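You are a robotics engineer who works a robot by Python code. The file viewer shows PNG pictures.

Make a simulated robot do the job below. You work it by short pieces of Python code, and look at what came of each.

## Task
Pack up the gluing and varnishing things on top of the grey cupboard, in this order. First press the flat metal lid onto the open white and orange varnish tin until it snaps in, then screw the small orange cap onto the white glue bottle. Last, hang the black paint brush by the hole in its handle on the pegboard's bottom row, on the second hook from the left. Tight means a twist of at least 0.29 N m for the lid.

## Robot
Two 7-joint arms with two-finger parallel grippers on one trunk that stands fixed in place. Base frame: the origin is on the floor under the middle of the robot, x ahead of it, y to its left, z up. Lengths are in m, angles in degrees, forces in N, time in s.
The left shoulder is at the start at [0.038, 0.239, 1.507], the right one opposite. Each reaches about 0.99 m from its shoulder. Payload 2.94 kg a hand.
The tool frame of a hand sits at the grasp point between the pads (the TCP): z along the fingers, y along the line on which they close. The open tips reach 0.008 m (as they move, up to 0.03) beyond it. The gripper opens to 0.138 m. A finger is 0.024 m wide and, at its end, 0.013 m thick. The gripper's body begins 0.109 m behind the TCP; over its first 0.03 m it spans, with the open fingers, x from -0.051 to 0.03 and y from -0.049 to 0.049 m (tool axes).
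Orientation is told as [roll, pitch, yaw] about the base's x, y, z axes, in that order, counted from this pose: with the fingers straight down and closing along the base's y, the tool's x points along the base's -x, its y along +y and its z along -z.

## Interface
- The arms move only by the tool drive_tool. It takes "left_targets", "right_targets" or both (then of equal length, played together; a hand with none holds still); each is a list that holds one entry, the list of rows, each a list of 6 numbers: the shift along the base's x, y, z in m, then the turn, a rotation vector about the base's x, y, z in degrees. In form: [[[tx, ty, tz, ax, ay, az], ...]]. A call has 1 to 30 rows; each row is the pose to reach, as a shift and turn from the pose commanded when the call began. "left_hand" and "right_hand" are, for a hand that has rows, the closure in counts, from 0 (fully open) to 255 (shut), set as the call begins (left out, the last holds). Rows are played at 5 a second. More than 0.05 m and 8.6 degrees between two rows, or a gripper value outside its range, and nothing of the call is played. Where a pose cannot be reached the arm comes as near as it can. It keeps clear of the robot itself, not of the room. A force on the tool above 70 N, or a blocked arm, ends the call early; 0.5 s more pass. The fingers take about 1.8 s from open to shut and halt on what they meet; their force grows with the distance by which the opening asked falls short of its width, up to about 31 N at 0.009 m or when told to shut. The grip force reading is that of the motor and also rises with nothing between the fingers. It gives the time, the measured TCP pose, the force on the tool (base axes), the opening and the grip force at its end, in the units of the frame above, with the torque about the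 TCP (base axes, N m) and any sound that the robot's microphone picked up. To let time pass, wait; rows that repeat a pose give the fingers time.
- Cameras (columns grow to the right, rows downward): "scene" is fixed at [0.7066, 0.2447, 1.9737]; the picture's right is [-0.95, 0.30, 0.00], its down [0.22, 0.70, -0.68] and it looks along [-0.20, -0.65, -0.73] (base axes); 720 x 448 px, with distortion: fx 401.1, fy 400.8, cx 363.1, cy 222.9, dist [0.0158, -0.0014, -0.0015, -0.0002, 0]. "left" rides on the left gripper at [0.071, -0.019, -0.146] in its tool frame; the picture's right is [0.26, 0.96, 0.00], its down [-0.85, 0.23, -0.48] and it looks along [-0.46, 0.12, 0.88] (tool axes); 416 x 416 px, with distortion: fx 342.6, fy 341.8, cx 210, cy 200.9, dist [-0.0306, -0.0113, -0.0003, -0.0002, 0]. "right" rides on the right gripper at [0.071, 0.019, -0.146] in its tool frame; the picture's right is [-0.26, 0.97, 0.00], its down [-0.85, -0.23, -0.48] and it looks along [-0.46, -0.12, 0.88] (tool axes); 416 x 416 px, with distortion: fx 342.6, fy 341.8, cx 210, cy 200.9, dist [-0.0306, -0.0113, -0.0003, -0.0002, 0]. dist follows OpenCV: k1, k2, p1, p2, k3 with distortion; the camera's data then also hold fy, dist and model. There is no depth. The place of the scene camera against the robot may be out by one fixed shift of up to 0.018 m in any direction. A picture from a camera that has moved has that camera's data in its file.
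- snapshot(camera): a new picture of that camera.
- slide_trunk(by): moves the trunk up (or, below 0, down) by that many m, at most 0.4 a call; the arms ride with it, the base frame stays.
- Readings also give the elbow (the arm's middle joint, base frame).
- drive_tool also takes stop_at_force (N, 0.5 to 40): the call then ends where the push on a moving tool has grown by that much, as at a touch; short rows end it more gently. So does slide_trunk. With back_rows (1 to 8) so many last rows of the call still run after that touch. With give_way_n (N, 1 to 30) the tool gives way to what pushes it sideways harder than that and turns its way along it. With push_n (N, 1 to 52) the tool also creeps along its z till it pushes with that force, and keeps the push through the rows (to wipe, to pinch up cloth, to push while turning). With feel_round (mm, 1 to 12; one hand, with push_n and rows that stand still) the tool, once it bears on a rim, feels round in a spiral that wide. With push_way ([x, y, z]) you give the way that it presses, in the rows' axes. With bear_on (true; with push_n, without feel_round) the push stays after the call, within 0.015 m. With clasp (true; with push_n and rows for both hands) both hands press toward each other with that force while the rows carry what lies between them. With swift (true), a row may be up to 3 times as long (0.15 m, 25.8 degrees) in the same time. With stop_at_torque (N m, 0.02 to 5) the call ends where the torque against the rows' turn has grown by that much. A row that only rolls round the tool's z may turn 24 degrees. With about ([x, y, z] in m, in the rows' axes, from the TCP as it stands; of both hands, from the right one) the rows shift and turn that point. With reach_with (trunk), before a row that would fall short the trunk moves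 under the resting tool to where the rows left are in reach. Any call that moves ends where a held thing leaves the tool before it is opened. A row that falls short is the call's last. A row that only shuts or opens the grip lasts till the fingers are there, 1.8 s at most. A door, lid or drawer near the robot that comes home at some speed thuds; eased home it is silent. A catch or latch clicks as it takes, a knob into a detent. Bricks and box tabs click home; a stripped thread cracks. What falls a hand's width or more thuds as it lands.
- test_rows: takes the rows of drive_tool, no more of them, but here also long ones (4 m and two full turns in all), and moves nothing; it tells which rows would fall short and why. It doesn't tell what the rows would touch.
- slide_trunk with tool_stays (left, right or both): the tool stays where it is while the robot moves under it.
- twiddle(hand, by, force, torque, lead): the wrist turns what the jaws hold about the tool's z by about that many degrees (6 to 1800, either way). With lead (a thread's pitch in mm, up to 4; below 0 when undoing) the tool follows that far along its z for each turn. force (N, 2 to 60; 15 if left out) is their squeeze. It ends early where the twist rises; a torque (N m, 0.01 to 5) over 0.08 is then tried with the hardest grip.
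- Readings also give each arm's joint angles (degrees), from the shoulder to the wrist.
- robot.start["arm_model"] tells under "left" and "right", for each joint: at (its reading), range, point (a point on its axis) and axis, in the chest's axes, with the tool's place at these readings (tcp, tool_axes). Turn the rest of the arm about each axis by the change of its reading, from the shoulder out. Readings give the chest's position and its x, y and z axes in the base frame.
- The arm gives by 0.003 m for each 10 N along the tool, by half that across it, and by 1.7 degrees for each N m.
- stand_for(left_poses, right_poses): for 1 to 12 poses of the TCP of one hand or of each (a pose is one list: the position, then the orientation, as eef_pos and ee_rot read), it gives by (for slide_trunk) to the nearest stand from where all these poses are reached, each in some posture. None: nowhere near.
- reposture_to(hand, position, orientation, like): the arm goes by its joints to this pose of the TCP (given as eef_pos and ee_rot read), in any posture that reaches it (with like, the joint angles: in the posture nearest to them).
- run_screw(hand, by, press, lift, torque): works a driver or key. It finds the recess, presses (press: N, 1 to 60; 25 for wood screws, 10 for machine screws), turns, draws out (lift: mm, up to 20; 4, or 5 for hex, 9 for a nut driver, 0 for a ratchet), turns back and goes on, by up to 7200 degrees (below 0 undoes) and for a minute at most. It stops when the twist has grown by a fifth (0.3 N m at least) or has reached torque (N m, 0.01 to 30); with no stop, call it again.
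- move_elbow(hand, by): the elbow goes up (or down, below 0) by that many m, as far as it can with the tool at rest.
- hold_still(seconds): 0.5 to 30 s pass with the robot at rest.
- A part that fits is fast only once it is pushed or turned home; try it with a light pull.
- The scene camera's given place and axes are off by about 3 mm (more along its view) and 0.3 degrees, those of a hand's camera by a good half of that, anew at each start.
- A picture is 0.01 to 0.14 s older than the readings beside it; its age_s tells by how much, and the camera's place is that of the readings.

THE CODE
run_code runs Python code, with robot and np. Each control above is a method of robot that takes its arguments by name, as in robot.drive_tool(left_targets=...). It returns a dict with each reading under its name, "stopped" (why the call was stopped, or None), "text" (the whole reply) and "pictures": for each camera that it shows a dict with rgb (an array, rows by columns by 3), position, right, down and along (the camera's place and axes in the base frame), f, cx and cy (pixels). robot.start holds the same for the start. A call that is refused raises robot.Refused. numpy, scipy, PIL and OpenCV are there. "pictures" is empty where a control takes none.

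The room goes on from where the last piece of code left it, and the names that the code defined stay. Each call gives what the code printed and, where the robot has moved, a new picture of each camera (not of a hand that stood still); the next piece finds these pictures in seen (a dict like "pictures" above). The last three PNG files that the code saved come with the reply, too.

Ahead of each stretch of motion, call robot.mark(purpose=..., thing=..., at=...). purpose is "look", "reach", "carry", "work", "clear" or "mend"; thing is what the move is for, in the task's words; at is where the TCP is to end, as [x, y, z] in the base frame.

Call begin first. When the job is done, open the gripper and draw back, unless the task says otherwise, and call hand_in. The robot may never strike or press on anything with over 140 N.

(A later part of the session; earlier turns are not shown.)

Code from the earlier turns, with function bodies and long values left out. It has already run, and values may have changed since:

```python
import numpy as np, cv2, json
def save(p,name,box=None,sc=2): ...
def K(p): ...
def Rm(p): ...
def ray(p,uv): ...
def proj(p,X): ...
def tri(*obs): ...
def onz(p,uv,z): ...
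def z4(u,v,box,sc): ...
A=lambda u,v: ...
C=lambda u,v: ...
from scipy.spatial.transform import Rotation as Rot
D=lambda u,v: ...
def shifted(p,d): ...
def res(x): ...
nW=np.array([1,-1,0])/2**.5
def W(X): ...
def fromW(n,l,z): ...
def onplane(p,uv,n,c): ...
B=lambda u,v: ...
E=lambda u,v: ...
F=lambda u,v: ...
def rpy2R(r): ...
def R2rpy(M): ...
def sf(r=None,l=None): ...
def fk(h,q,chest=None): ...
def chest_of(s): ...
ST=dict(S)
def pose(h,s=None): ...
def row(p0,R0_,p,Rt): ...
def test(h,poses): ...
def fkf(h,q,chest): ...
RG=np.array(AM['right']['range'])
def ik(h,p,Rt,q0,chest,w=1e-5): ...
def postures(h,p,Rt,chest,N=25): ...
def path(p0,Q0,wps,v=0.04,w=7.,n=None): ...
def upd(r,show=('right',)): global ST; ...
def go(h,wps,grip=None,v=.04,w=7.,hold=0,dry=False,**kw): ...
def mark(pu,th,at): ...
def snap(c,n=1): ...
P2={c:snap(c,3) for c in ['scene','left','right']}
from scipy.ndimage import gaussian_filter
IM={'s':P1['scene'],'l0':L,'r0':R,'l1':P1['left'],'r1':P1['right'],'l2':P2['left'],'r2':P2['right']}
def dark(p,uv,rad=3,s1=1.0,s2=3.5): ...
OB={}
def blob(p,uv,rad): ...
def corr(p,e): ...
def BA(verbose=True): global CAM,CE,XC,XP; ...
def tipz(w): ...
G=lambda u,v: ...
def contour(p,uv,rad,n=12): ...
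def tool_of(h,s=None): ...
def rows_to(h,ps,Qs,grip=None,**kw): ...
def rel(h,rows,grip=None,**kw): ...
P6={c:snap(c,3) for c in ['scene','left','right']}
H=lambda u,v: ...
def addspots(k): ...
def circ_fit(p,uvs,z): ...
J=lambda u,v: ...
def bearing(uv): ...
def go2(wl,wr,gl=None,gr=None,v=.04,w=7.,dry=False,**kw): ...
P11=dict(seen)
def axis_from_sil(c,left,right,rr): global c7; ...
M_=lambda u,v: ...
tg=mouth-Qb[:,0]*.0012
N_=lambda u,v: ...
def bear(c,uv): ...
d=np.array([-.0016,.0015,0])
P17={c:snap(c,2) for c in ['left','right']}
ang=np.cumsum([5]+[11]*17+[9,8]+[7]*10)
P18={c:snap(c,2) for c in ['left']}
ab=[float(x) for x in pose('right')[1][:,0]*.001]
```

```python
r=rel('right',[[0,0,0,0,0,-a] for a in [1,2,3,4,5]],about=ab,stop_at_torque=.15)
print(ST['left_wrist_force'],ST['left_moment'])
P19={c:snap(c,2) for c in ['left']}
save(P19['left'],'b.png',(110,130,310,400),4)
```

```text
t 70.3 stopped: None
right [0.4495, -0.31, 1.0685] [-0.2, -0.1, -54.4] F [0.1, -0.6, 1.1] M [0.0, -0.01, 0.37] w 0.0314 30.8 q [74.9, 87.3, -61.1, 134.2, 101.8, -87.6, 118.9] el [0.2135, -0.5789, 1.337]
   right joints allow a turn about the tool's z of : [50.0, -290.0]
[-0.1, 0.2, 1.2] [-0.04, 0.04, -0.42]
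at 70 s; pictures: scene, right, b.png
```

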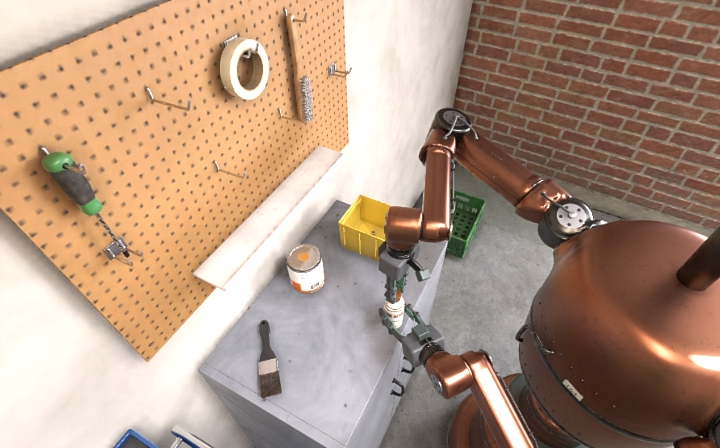

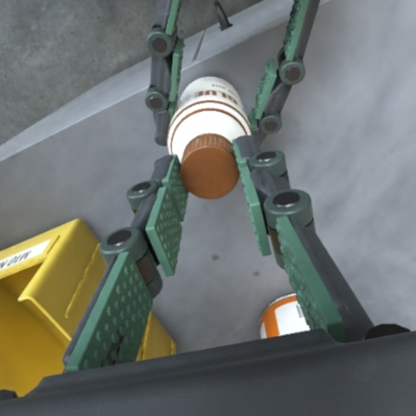

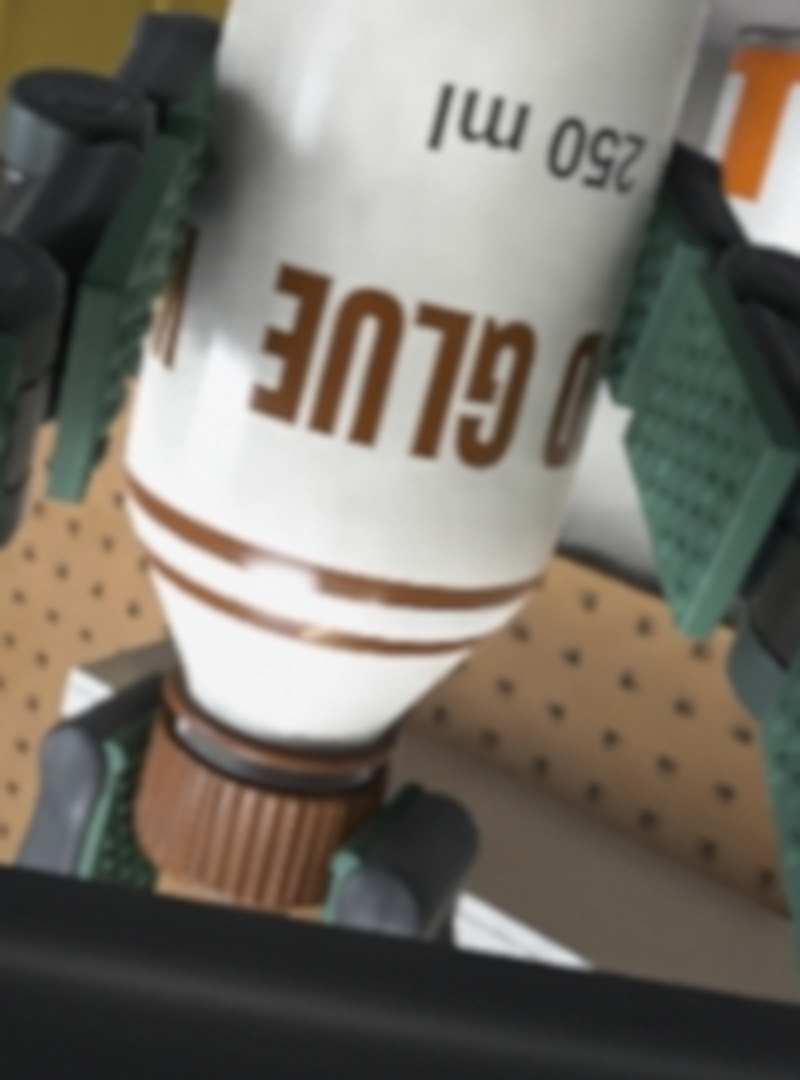

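```python
Z=lambda u,v:z4(u,v,(200,145),16)
save(IM['l1'],'a.png',(225,215,265,245),24);save(IM['l2'],'b.png',(200,305,240,340),24)
for n,uv,z in [('hole',(187,129),.913),('tip',(190,97),.91),('neckL',(177,350),.908),('neckR',(247,340),.908),('wideL',(140,185),.908),('wideR',(245,180),.908),('f1',(138,522),.91),('f2',(315,482),.91),('f3',(142,652),.91),('f4',(322,610),.91),('b1',(165,880),.908),('b2',(366,828),.908)]:
    X=onz(CAM['s'],E(*uv),z);print(n,X.round(4))
for n,uv,z in [('hole',(199,835),.913),('b1',(1025,188),.908),('b2',(862,5),.908),('f1',(648,528),.91),('f2',(492,405),.908),('f3',(788,405),.91),('f4',(635,255),.908)]:
    X=onz(CAM['r1'],z4(*uv,(210,0),8),z);print(n,X.round(4))
ch=chest_of(ST)
from scipy.optimize import minimize
def reach(q): a=fkf('right',q,ch)[2];return -a[5][0]+50*((a[5][1]+.28)**2+(a[5][2]-1.18)**2)
oo=minimize(reach,[80,30,-80,30,90,-80,0.],bounds=RG,method='SLSQP',options=dict(ftol=1e-12,maxiter=500));print(oo.x.round(),fkf('right',oo.x,ch)[2].round(3))
```

```text
hole [ 0.8119 -0.411   0.913 ]
tip [ 0.8099 -0.423   0.91  ]
neckL [ 0.8244 -0.3455  0.908 ]
neckR [ 0.8052 -0.3426  0.908 ]
wideL [ 0.8278 -0.4     0.908 ]
wideR [ 0.7986 -0.3924  0.908 ]
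f1 [ 0.841  -0.2975  0.91  ]
f2 [ 0.7933 -0.2943  0.91  ]
f3 [ 0.8446 -0.2612  0.91  ]
f4 [ 0.7971 -0.2581  0.91  ]
b1 [ 0.8467 -0.2009  0.908 ]
b2 [ 0.7954 -0.1984  0.908 ]
hole [ 0.8118 -0.4105  0.913 ]
b1 [ 0.85  -0.204  0.908]
b2 [ 0.7933 -0.1997  0.908 ]
f1 [ 0.8428 -0.2974  0.91  ]
f2 [ 0.7938 -0.2956  0.908 ]
f3 [ 0.8457 -0.2611  0.91  ]
f4 [ 0.7944 -0.2568  0.908 ]
[ 84.  23. -80.  21.  90. -80.   0.] [[ 0.036 -0.175  1.251]
 [ 0.058 -0.243  1.269]
 [ 0.169 -0.258  1.257]
 [ 0.431 -0.261  1.224]
 [ 0.545 -0.268  1.21 ]
 [ 0.787 -0.279  1.181]
 [ 0.79  -0.284  1.126]]
at 70 s; pictures: a.png, b.png
```

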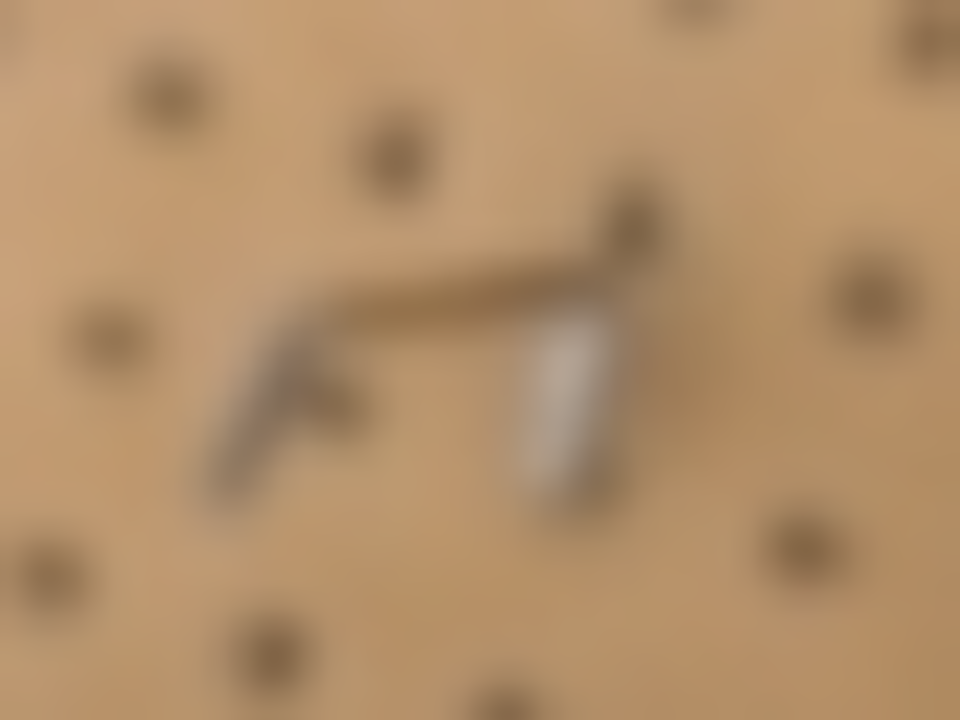

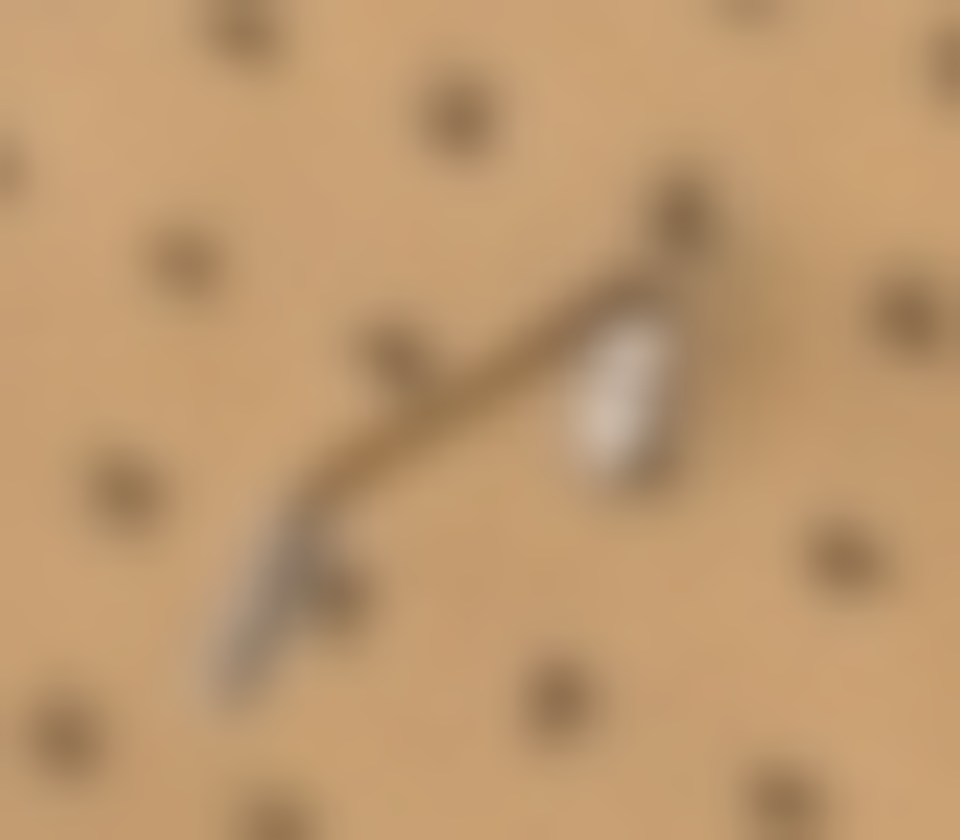

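```python
U1=lambda u,v:z4(u,v,(225,215),24);U2=lambda u,v:z4(u,v,(200,305),24)
OB['hk_root']=dict(s=Z(297,395),l1=U1(598,278),l2=U2(655,280))
OB['hk_bend']=dict(s=Z(698,527),l1=U1(312,318),l2=U2(313,497))
OB['hk_tip']=dict(s=Z(725,440),l1=U1(222,497),l2=U2(230,690))
for n,a,b,c in [('pgA',(398,305),(110,340),(125,490)),('pgB',(90,372),(875,298),(910,317)),('pgC',(352,157),(272,655),(275,835)),('pgD',(28,215),(805,548),(845,558))]:
    pass
# pegboard holes: detect in l1, put on the plane, match in the others
BA()
for n in ['hk_root','hk_bend','hk_tip','brdR','shelfR']:print(n,W(XP[n]))
from scipy.ndimage import maximum_filter
def holes(p,s1=1.,s2=3.):
    c=p['rgb'].astype(float);g=c.mean(2);d=gaussian_filter(g,s2)-gaussian_filter(g,s1);sm=gaussian_filter(c,(3,3,0))
    m=(d==maximum_filter(d,7))&(d>8)&(sm[...,0]>sm[...,2]*1.45)&(sm[...,1]>sm[...,2]*1.15)
    return np.array([x[0] for x in [dark(p,(u,v),2,s1,s2) for v,u in zip(*np.nonzero(m))] if x])
n0=XP['brdR']@nW
import itertools
for k in ['s','l1','l2']:
    Hh=np.array([W(onplane(CAM[k],uv,nW,n0))[1:] for uv in holes(IM[k])]);Hh=Hh[(abs(Hh[:,0]-.217)<.045)&(abs(Hh[:,1]-1.47)<.03)];print(k,sorted(map(tuple,Hh.tolist())))
```

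```text
rms 0.6523448741703649 ztable 0.8986094650944484
[(('r6', 'tin'), np.float64(2.7)), (('r6', 'tin'), np.float64(2.7)), (('r3', 'lidrim'), np.float64(-2.7))]
s [-0.3 -6.4 11.3] [-0.01 -0.16  0.17]
l [-2.1 -0.7 -0.6] [ 0.15 -0.04 -0.16]
r [-0.2 -0.5 -2.7] [-0.29  0.01  0.09]
cap [ 0.6787 -0.1837  0.913 ]
hole [ 0.8124 -0.4109  0.9126]
mouth [ 0.4486 -0.3095  1.0476]
lab1 [ 0.6071 -0.511   0.951 ]
lab2 [ 0.6069 -0.5088  0.9143]
txt1 [ 0.6389 -0.4812  0.9783]
txt2 [ 0.6284 -0.4868  0.9905]
txt3 [ 0.6121 -0.5027  0.9838]
E [ 0.4295 -0.2902  0.9695]
shelfR [ 0.4656 -0.7055  1.2411]
brdR [ 0.4088 -0.9032  1.1205]
hk_root [ 0.8019 -0.4989  1.4172]
hk_bend [ 0.7531 -0.45    1.4216]
hk_tip [ 0.7469 -0.445   1.4383]
tin [ 0.6555 -0.531   1.015   0.054 ]
lidrim [ 0.5801 -0.2552  0.901   0.0498]
dot [ 0.5794 -0.2543  0.901   0.016 ]
labtop [ 0.6563 -0.5314  1.0114  0.0539]
captop [ 0.6787 -0.1838  0.9137  0.0157]
neck [ 0.4494 -0.309   1.0474  0.0134]
hk_root [0.9198 0.2143 1.4172]
hk_bend [0.8507 0.2143 1.4216]
hk_tip [0.8428 0.2135 1.4383]
brdR [ 0.9277 -0.3496  1.1205]
shelfR [ 0.828  -0.1696  1.2411]
s [(0.187, 1.4864), (0.1871, 1.4605), (0.2127, 1.4603), (0.2131, 1.4865), (0.2377, 1.4863), (0.2382, 1.4601)]
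l1 [(0.1868, 1.4888), (0.1873, 1.4634), (0.213, 1.4631), (0.213, 1.4889), (0.2376, 1.4889), (0.2381, 1.4631)]
l2 [(0.1847, 1.4641), (0.1869, 1.4897), (0.1908, 1.4405), (0.2128, 1.464), (0.2129, 1.49), (0.2375, 1.4898), (0.2381, 1.464)]
at 70 s; pictures: none, as the robot has not moved
```

```python
def bright(im,g=2.2): return np.clip(im.astype(float)*g,0,255).astype(np.uint8)
save(bright(P11['right']['rgb']),'a.png',(360,20,416,85),14);save(bright(P6['right']['rgb']),'b.png',(350,50,416,120),13);save(bright(P2['right']['rgb'],1.7),'c.png',(240,100,400,220),7)
```

```text
at 70 s; pictures: a.png, b.png, c.png
```

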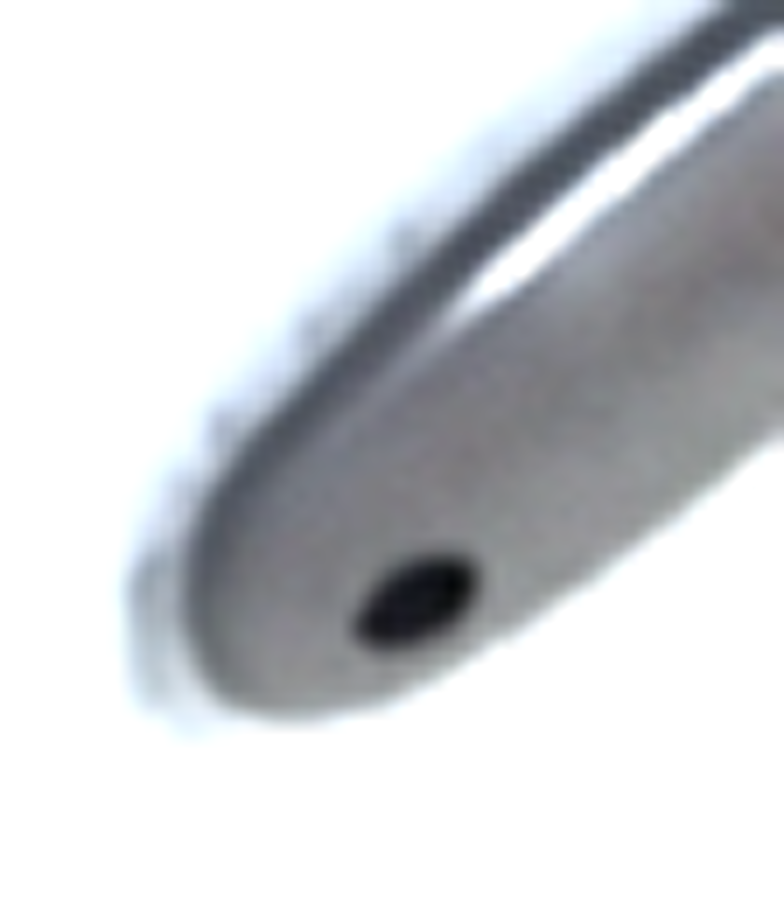

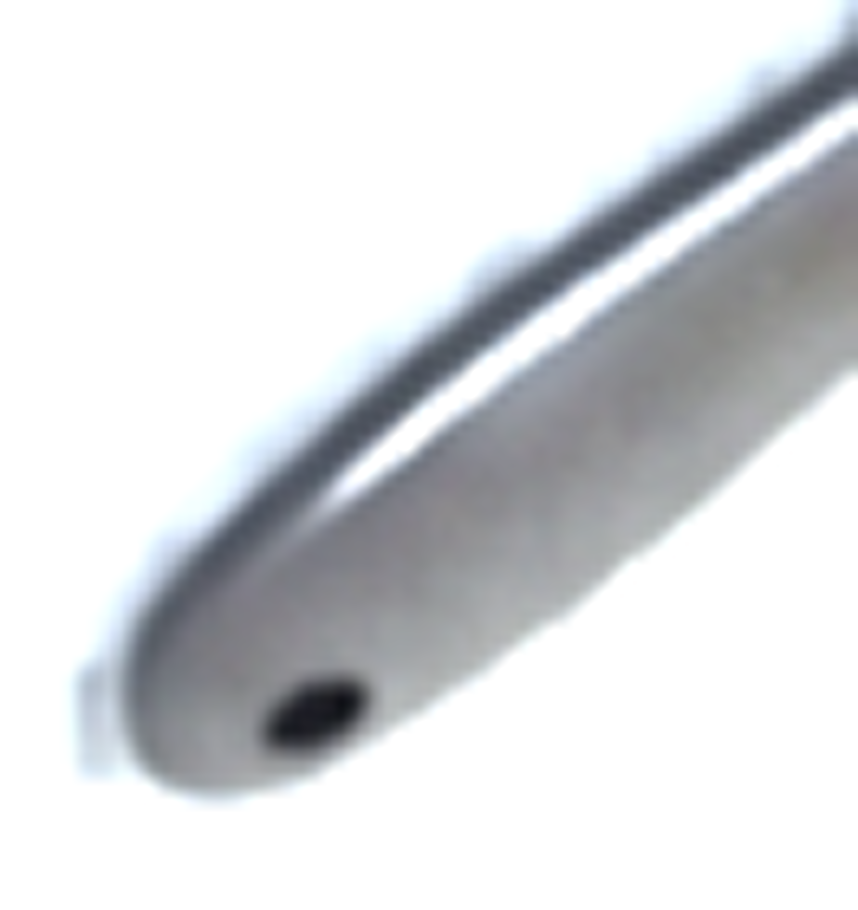

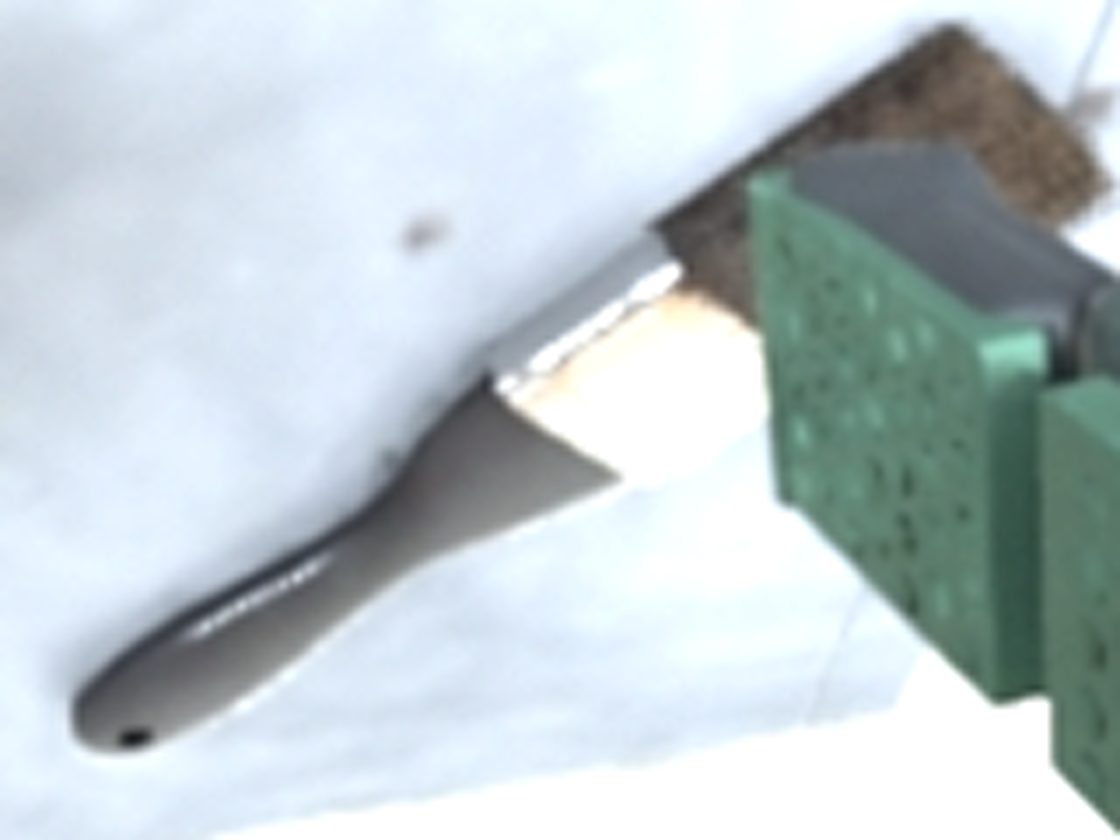

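```python
hole=np.array([.8122,-.4108,.913]);fer=np.array([.8191,-.2776,.908]);u=(hole-fer)*[1,1,0];u/=np.linalg.norm(u);yawB=np.degrees(np.arctan2(u[1],u[0]));print(yawB)
def Qbr(phi,pitch=0): return Rot.from_rotvec(u*phi,degrees=True).as_matrix()@rpy2R([0,pitch,yawB])
print(Qbr(10)[:,2])
p=pose('right')[0]
for phi in [0,4,6,8,10,12,15]:
    Q=Qbr(phi);g=fer-Q[:,2]*.024
    print(phi,test('right',[(p+[0,0,.04],pose('right')[1]),([.7,-.28,1.05],Q),(g+[0,0,.03],Q),(g,Q)]))
for x in [.56,.58,.6,.62,.64,.66,.68,.7,.72,.74,.78]:print(x,sf([[x,-.28,.93,0,0,-94]]))
```

```text
-92.96537405518917
[ 0.17341566 -0.00898324 -0.98480775]
0 right hand would fall short: row 3, 4 (row 3: the arm is stretched; short by 0.032 m and 0.0 degrees; the last pose is in reach with the trunk moved by -0.15 m; with reach_with the robot looks for a place from which the rows are in reach)
4 right hand would fall short: row 3, 4 (row 3: the arm is stretched; short by 0.008 m and 0.0 degrees; the last pose is in reach with the trunk moved by -0.05 m; with reach_with the robot looks for a place from which the rows are in reach)
6 every row is in reach
8 every row is in reach
10 every row is in reach
12 every row is in reach
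15 every row is in reach
0.56 by: 0.0
0.58 by: 0.0
0.6 by: 0.0
0.62 by: 0.0
0.64 by: 0.0
0.66 by: -0.1
0.68 by: -0.2
0.7 by: -0.3
0.72 by: -0.3
0.74 by: -0.3
0.78 by: -0.3
at 70 s; pictures: scene
```

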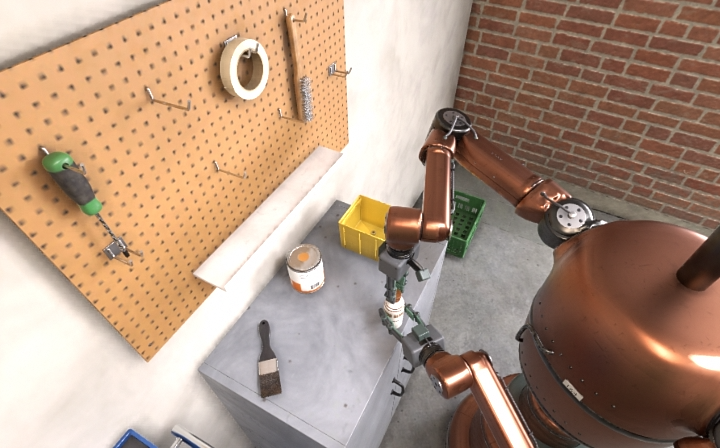

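```python
print('cart',tri((CAM['s'],(130,430)),(CAM['l0'],(111,298))))
pl,Ql=pose('left');pr,Qr=pose('right')
Qg=Qbr(3,-15);hovB=np.array([.775,-.275,1.10]);Lpark=(np.array([.66,0.0,1.27]),rpy2R([0,-65,-88]))
wl1=[(pl-Ql[:,2]*.075,Ql)];wr1=[(pr+[0,0,.045],Qr)]
mark('clear','small orange cap',wr1[0][0])
z=[[0.]*6]*2
r=upd(robot.drive_tool(left_targets=[z+path(pl,Ql,wl1,n=4)],right_targets=[z+path(pr,Qr,wr1,n=4)],left_hand=85,right_hand=115),('left','right'))
P20={c:snap(c,2) for c in ['left','right']};save(P20['left'],'a.png',None,2)
wl=[([.46,-.13,1.07],rpy2R([0,-68,-82])),Lpark];wr=[([.55,-.30,1.13],rpy2R([0,-5,-67])),(hovB,Qg)]
t=go2(wl,wr,dry=True);print(t)
if 'every' in t[1]:
    mark('reach','black paint brush',fer+[0,0,.025])
    r=go2(wl,wr)
    P21={c:snap(c,2) for c in ['scene','left','right']}
```

```text
cart (array([ 1.1324, -0.1929,  0.9693]), [0.0017, 0.0017])
t 72.6 stopped: None
left [0.4375, -0.2282, 0.9917] [-0.7, -70.0, -79.5] F [0.1, -0.6, -0.4] M [-0.03, 0.01, -0.02] w 0.0919 0.0 q [35.4, 18.6, -57.2, 120.0, 38.8, -44.3, 2.8] el [0.2705, 0.318, 0.9578]
right [0.4492, -0.3097, 1.1172] [-0.2, 0.0, -55.1] F [0.0, 0.3, 0.5] M [0.0, 0.02, -0.01] w 0.0761 0.1 q [79.1, 87.9, -57.9, 132.0, 108.0, -92.1, 118.9] el [0.2126, -0.5771, 1.3508]
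   left joints allow a turn about the tool's z of : [360.0, -100.0]
   right joints allow a turn about the tool's z of : [50.0, -290.0]
(15, 'every row is in reach')
t 76.1 stopped: None
left [0.6577, -0.0001, 1.2731] [0.4, -64.9, -88.6] F [-0.6, 0.1, -0.4] M [0.01, -0.02, 0.03] w 0.0919 0.0 q [71.1, 42.8, -26.6, 89.4, 111.6, -71.8, -31.3] el [0.3886, 0.4115, 1.2111]
right [0.7729, -0.2734, 1.0962] [3.4, -15.1, -93.9] F [-0.8, -0.3, 0.0] M [-0.02, 0.03, 0.02] w 0.0761 0.1 q [93.5, 36.2, -75.5, 51.4, 81.6, -99.0, 126.3] el [0.4249, -0.322, 1.3079]
   left joints allow a turn about the tool's z of : [140.0, -230.0]
   right joints allow a turn about the tool's z of : [50.0, -290.0]
at 76 s; pictures: scene, right, left, a.png
```

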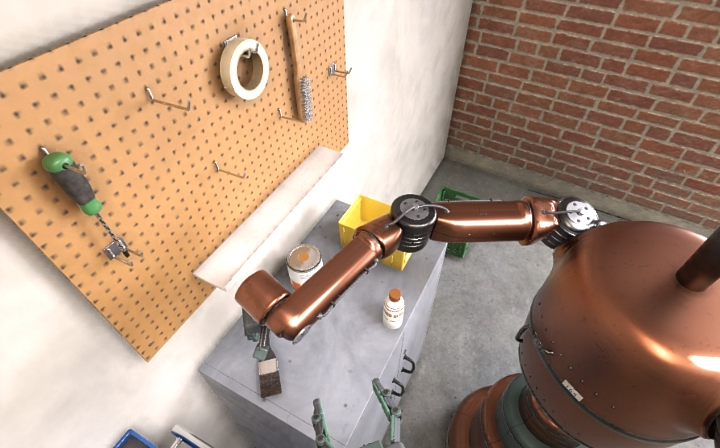

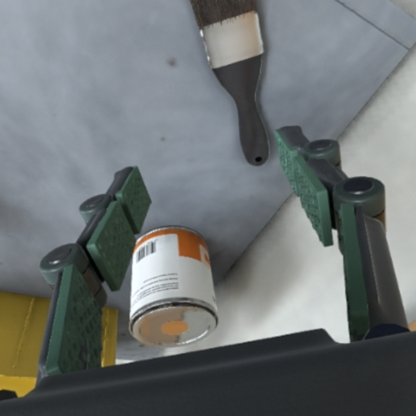

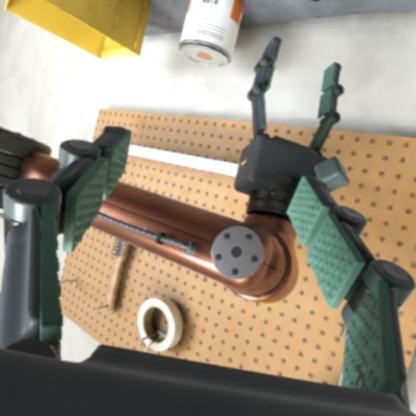

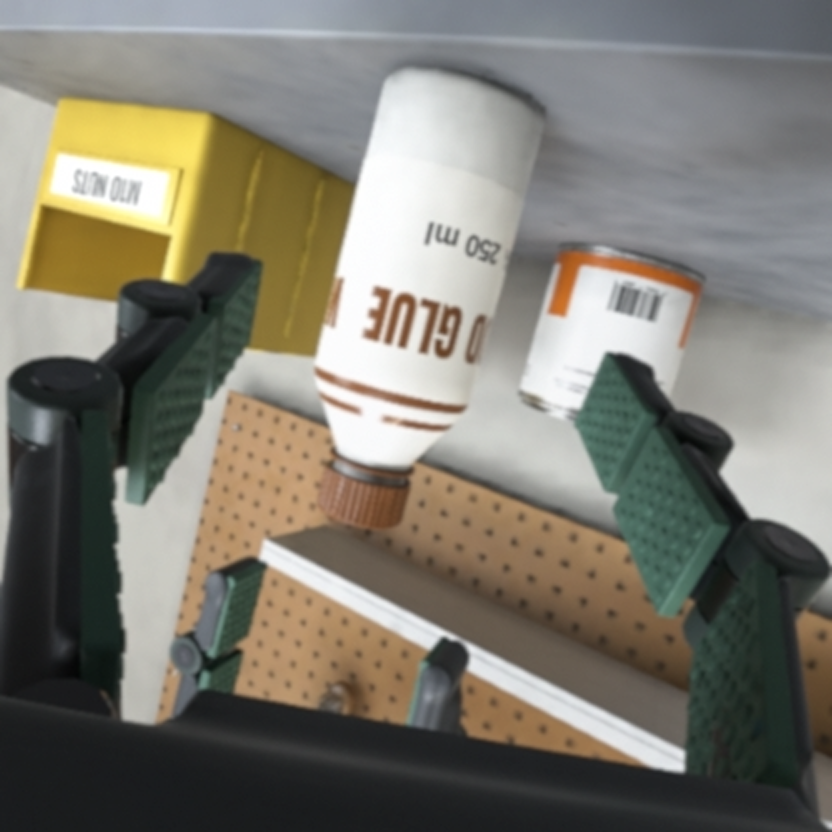

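```python
r=upd(robot.slide_trunk(by=-0.11),('left','right'))
print(r['chest position'],r['chest axes'],r['trunk travel left (down, up)'])
P22={c:snap(c,3) for c in ['scene','left','right']};ST22=dict(ST)
save(bright(P22['right']['rgb'],1.4),'a.png',(130,40,370,300),4.5)
for phi in [0,2,3,4,5]:
    Q=Qbr(phi,-15);g=fer-Q[:,2]*.021
    print(phi,test('right',[(g+[0,0,.025],Q),(g,Q)]))
```

```text
t 78.2 stopped: None
left [0.6586, -0.0011, 1.1627] [0.6, -64.8, -88.6] F [0.2, 0.3, -0.3] M [-0.03, -0.02, 0.0] w 0.0919 0.1 q [68.3, 36.7, -14.5, 95.9, 101.5, -79.9, -24.8] el [0.4163, 0.388, 1.0505]
right [0.7748, -0.275, 0.9872] [3.0, -15.0, -93.8] F [-0.6, 0.2, 0.0] M [0.0, 0.01, -0.02] w 0.0761 0.1 q [83.3, 33.1, -42.7, 59.2, 53.7, -115.3, 124.3] el [0.4472, -0.3267, 1.1184]
[0.0407, -0.0004, 1.142] [[0.9937, 0.0, -0.1117], [0.0, 1.0, 0.0], [0.1117, 0.0, 0.9937]] [-0.313, 0.421]
0 right hand would fall short: row 1, 2 (row 1: the arm is stretched; short by 0.006 m and 0.0 degrees; the last pose is in reach with the trunk moved by -0.05 m; with reach_with the robot looks for a place from which the rows are in reach)
2 every row is in reach
3 every row is in reach
4 every row is in reach
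5 every row is in reach
at 78 s; pictures: scene, right, left, a.png
```

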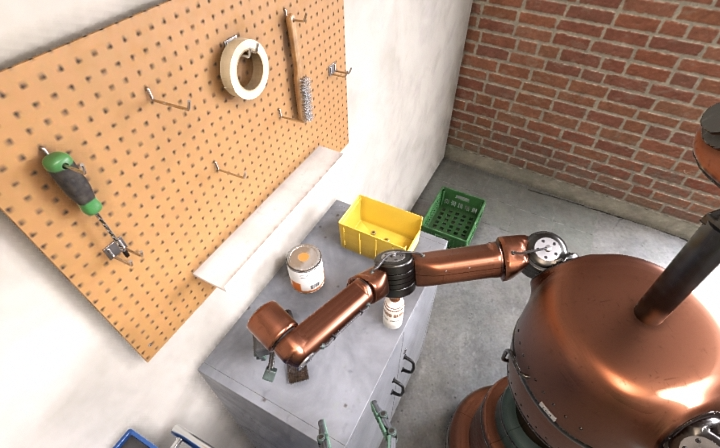

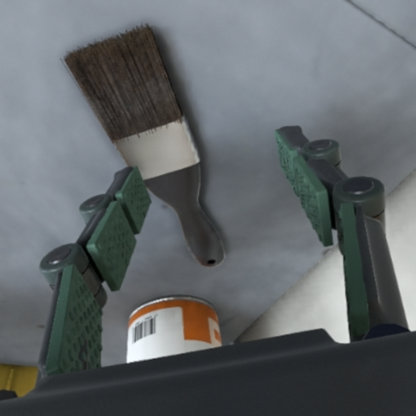

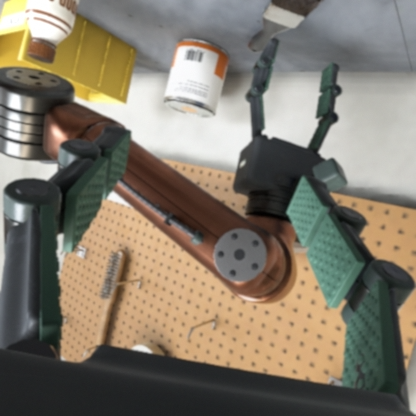

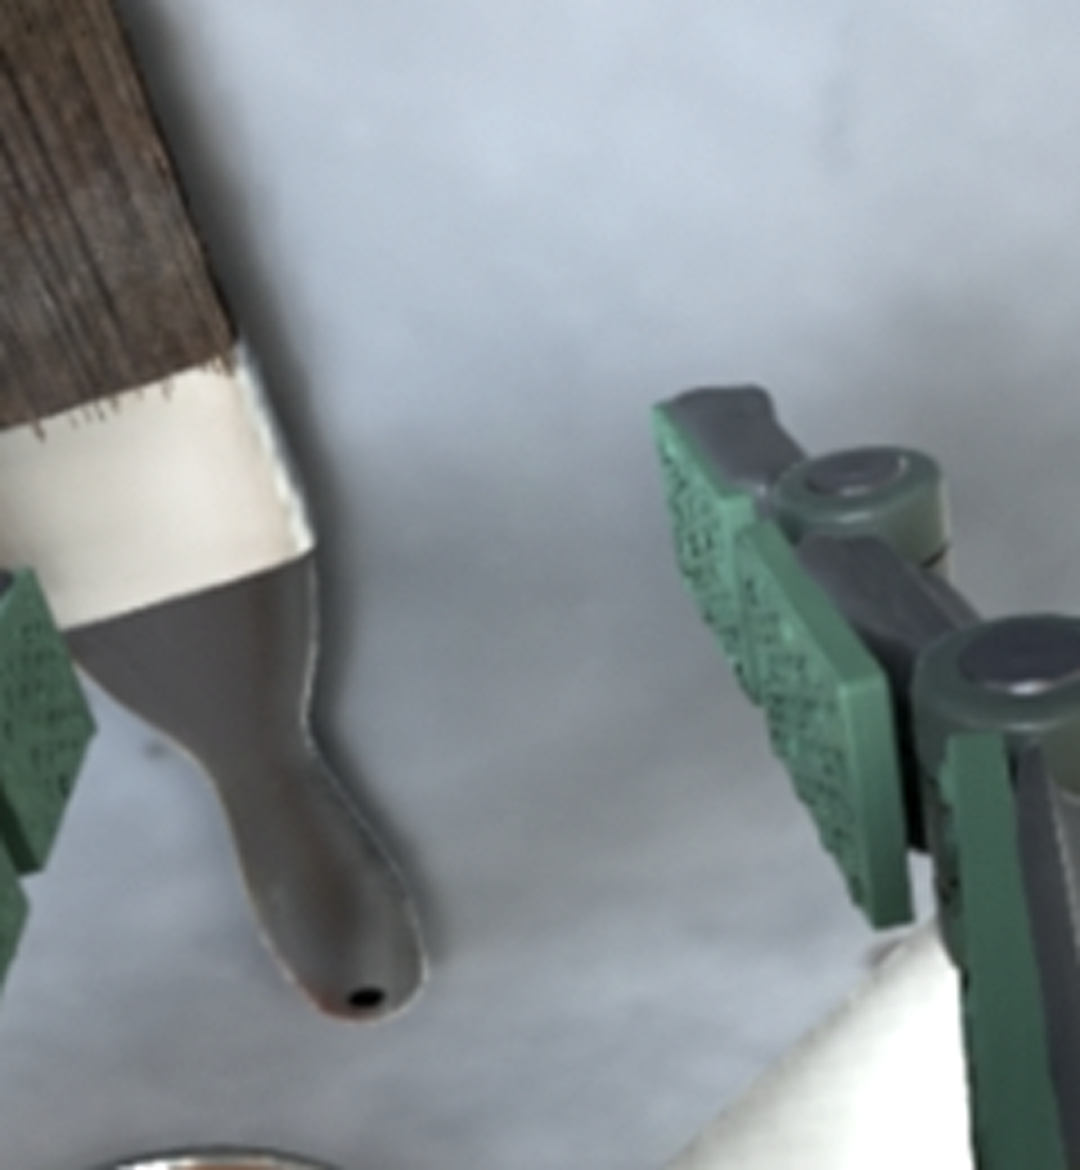

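```python
r=upd(robot.move_elbow(hand='right',by=0.11))
IM['r21']=P21['right'];IM['r22']=P22['right'];IM['l22']=P22['left'];IM['r11']=P11['right']
V=lambda u,v:z4(u,v,(130,40),4.5)
OB['hole']['r22']=V(365,998);OB['hole']['r21']=dark(IM['r21'],(258,159))[0];OB['hole']['r11']=z4(417,601,(360,20),14)
addspots('r21');addspots('r11');OB['spot2']['r21']=dark(IM['r21'],(171,62),3,1.6,5)[0]
save(P22['left'],'a.png',(180,305,225,345),22);save(bright(P21['right']['rgb'],1.3),'b.png',(170,0,300,180),6);save(bright(P22['right']['rgb'],1.3),'c.png',(50,10,230,200),6)
```

```text
t 79.8 stopped: None
right [0.7747, -0.2745, 0.987] [3.0, -15.1, -93.8] F [1.2, 0.0, -0.1] M [-0.01, -0.01, -0.01] w 0.0761 0.0 q [99.7, 43.4, -82.8, 62.6, 89.0, -96.5, 132.2] el [0.4372, -0.3514, 1.2254]
spot2 r21 [171.8  62.8] [-0.2 -1.1] 22.2
spot9 r21 [162.5 138.7] [-0.5 -1.3] 13.1
spot6 r11 [ 39.5 187. ] [0.6 0.2] 9.3
spot7 r11 [ 42.3 160.2] [ 1.1 -0. ] 9.3
at 80 s; pictures: scene, a.png, b.png, c.png
```

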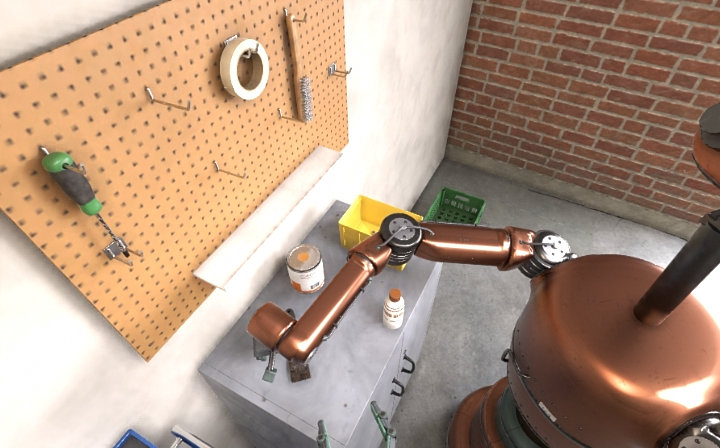

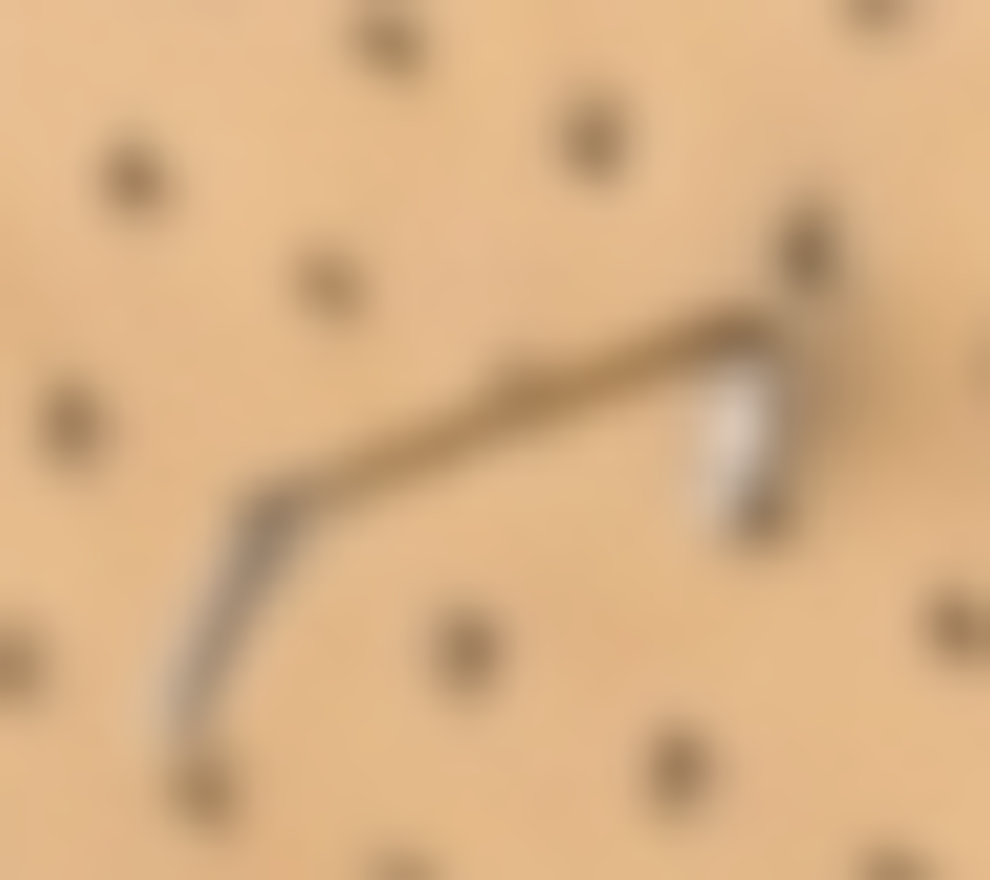

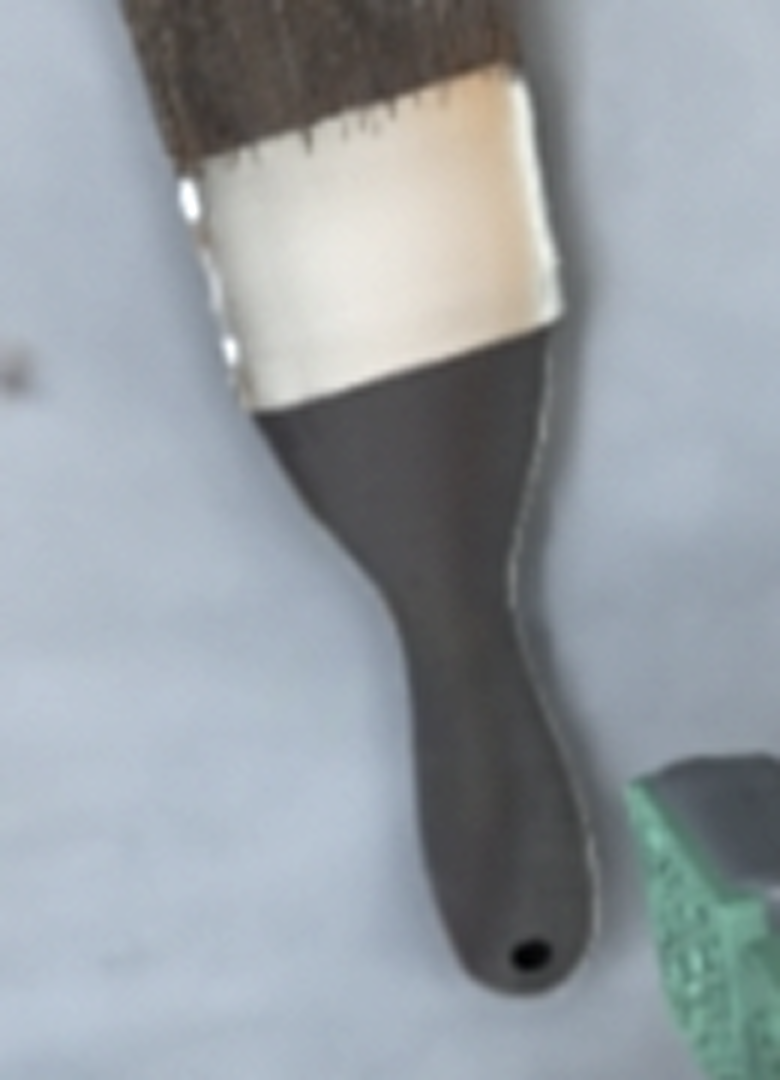

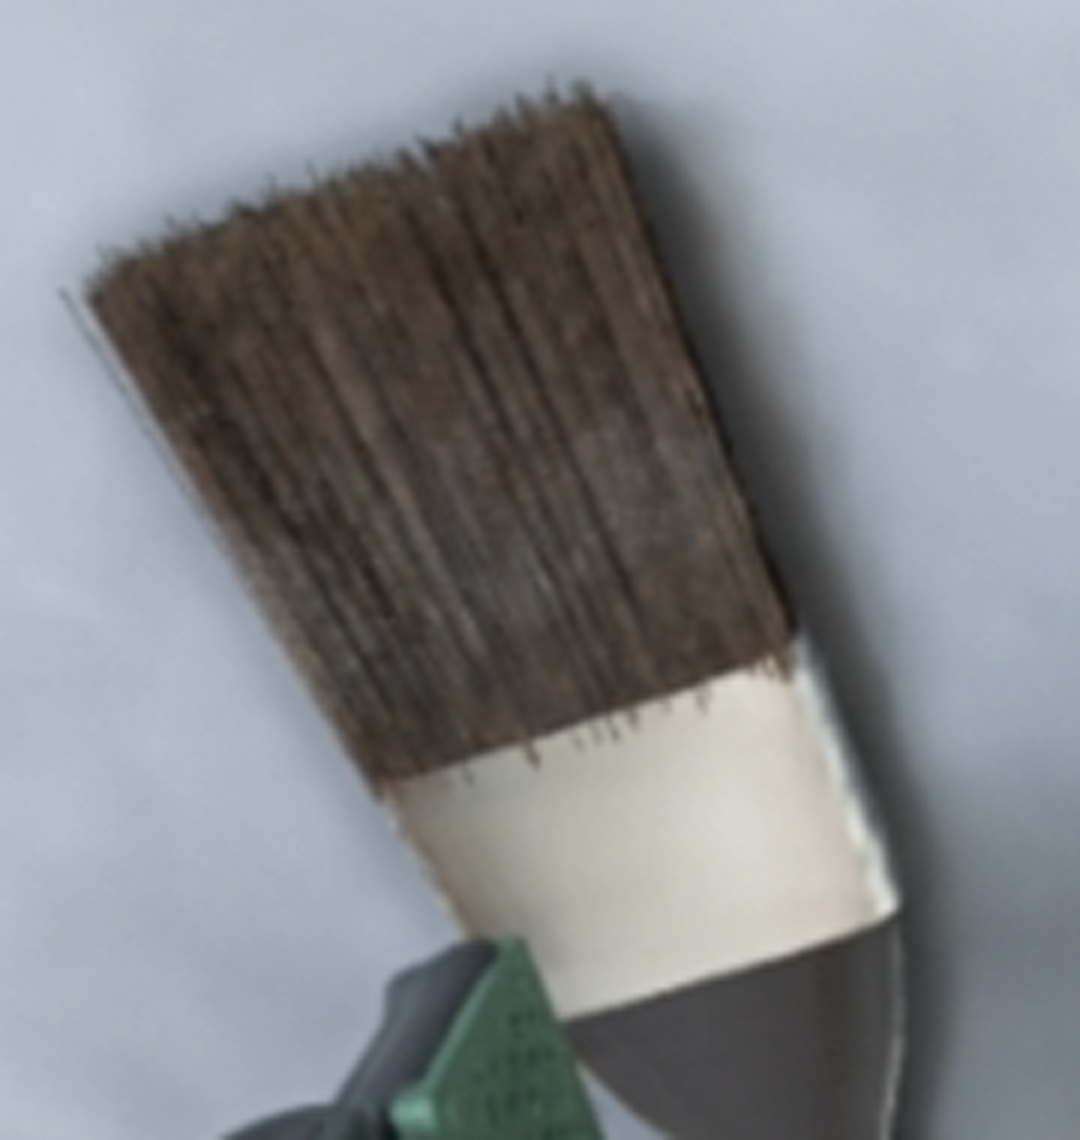

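```python
V1=lambda u,v:z4(u,v,(170,0),6);V2=lambda u,v:z4(u,v,(50,10),6);U3=lambda u,v:z4(u,v,(180,305),22)
OB['hair']=dict(r21=V1(307,133),r22=V2(528,745))
OB['hk_root']['l22']=U3(765,325);OB['hk_bend']['l22']=U3(275,502);OB['hk_tip']['l22']=U3(183,725)
BA()
fc=np.array([onz(CAM['r21'],V1(*a),.909) for a in [(178,178),(523,70),(565,316),(243,411)]]);print(fc.round(4));fer=fc.mean(0);print(fer,[onz(CAM['r22'],V2(*a),.909).round(4) for a in [(378,797),(803,634),(901,910)]])
hole=XP['hole'].copy();u=(hole-fer)*[1,1,0];u/=np.linalg.norm(u);yawB=np.degrees(np.arctan2(u[1],u[0]));print(yawB)
Qg=Qbr(3,-15);g=fer-Qg[:,2]*(.936-.909)/-Qg[2,2]+u*.001;print(g)
mark('reach','black paint brush',g)
r=go('right',[(g+[-.006,0,.03],Qg),(g+[0,0,.016],Qg)],grip=135,v=.016)
P23={c:snap(c,2) for c in ['left','right']};print(g-pose('right')[0])
save(bright(P23['right']['rgb'],1.3),'a.png',None,2.5)
```

```text
rms 8.010981872704988 ztable 0.9003429900584522
[(('s', 'hole'), np.float64(3.6)), (('r0', 'hole'), np.float64(3.0)), (('r3', 'hole'), np.float64(10.7)), (('r21', 'hole'), np.float64(-8.1)), (('r21', 'hole'), np.float64(7.1)), (('r21', 'hair'), np.float64(-22.7)), (('r22', 'hole'), np.float64(111.6)), (('r22', 'hole'), np.float64(-103.4)), (('r0', 'tin'), np.float64(-2.6)), (('r6', 'tin'), np.float64(3.1)), (('r6', 'tin'), np.float64(2.5)), (('r3', 'lidrim'), np.float64(-2.6))]
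s [-0.9 -2.3  9.9] [ 0.15 -0.11  0.08]
l [-2.4 -0.4 -1. ] [ 0.11  0.04 -0.18]
r [ 1.   0.1 -3.9] [-0.22  0.12  0.02]
cap [ 0.6779 -0.1816  0.9146]
hole [ 0.8071 -0.4059  0.9191]
mouth [ 0.449  -0.3077  1.0487]
lab1 [ 0.608  -0.51    0.9515]
lab2 [ 0.6074 -0.5065  0.9153]
txt1 [ 0.6403 -0.4805  0.9781]
txt2 [ 0.6298 -0.4862  0.9902]
txt3 [ 0.6136 -0.5028  0.9827]
E [ 0.4298 -0.2913  0.97  ]
shelfR [ 0.4666 -0.7053  1.242 ]
brdR [ 0.4099 -0.9011  1.1214]
hk_root [ 0.8027 -0.4958  1.4173]
hk_bend [ 0.7535 -0.4475  1.4214]
hk_tip [ 0.7478 -0.442   1.4385]
hair [ 0.8021 -0.2056  1.0722]
tin [ 0.6561 -0.5289  1.0158  0.054 ]
lidrim [ 0.5801 -0.2533  0.9025  0.0496]
dot [ 0.5792 -0.2522  0.9028  0.0159]
labtop [ 0.6583 -0.5315  1.0111  0.0547]
captop [ 0.6777 -0.1817  0.9156  0.0156]
neck [ 0.4495 -0.3084  1.0479  0.0133]
[[ 0.7932 -0.2566  0.909 ]
 [ 0.844  -0.2594  0.909 ]
 [ 0.8427 -0.2953  0.909 ]
 [ 0.7917 -0.2921  0.909 ]]
[ 0.81791117 -0.27585827  0.909     ] [array([ 0.7356, -0.292 ,  0.909 ]), array([ 0.7892, -0.2906,  0.909 ]), array([ 0.7871, -0.3312,  0.909 ])]
-94.75444690629212
[ 0.81701862 -0.26951792  0.936     ]
t 81.4 stopped: None
right [0.8176, -0.2701, 0.9521] [3.4, -15.0, -95.5] F [0.7, -0.4, -0.7] M [-0.05, 0.0, 0.01] w 0.0649 0.1 q [98.0, 30.5, -83.3, 38.6, 86.3, -93.3, 122.4] el [0.4582, -0.2786, 1.189]
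   right joints allow a turn about the tool's z of : [50.0, -290.0]
[-0.00058138  0.00058208 -0.0161    ]
at 81 s; pictures: scene, right, a.png
```

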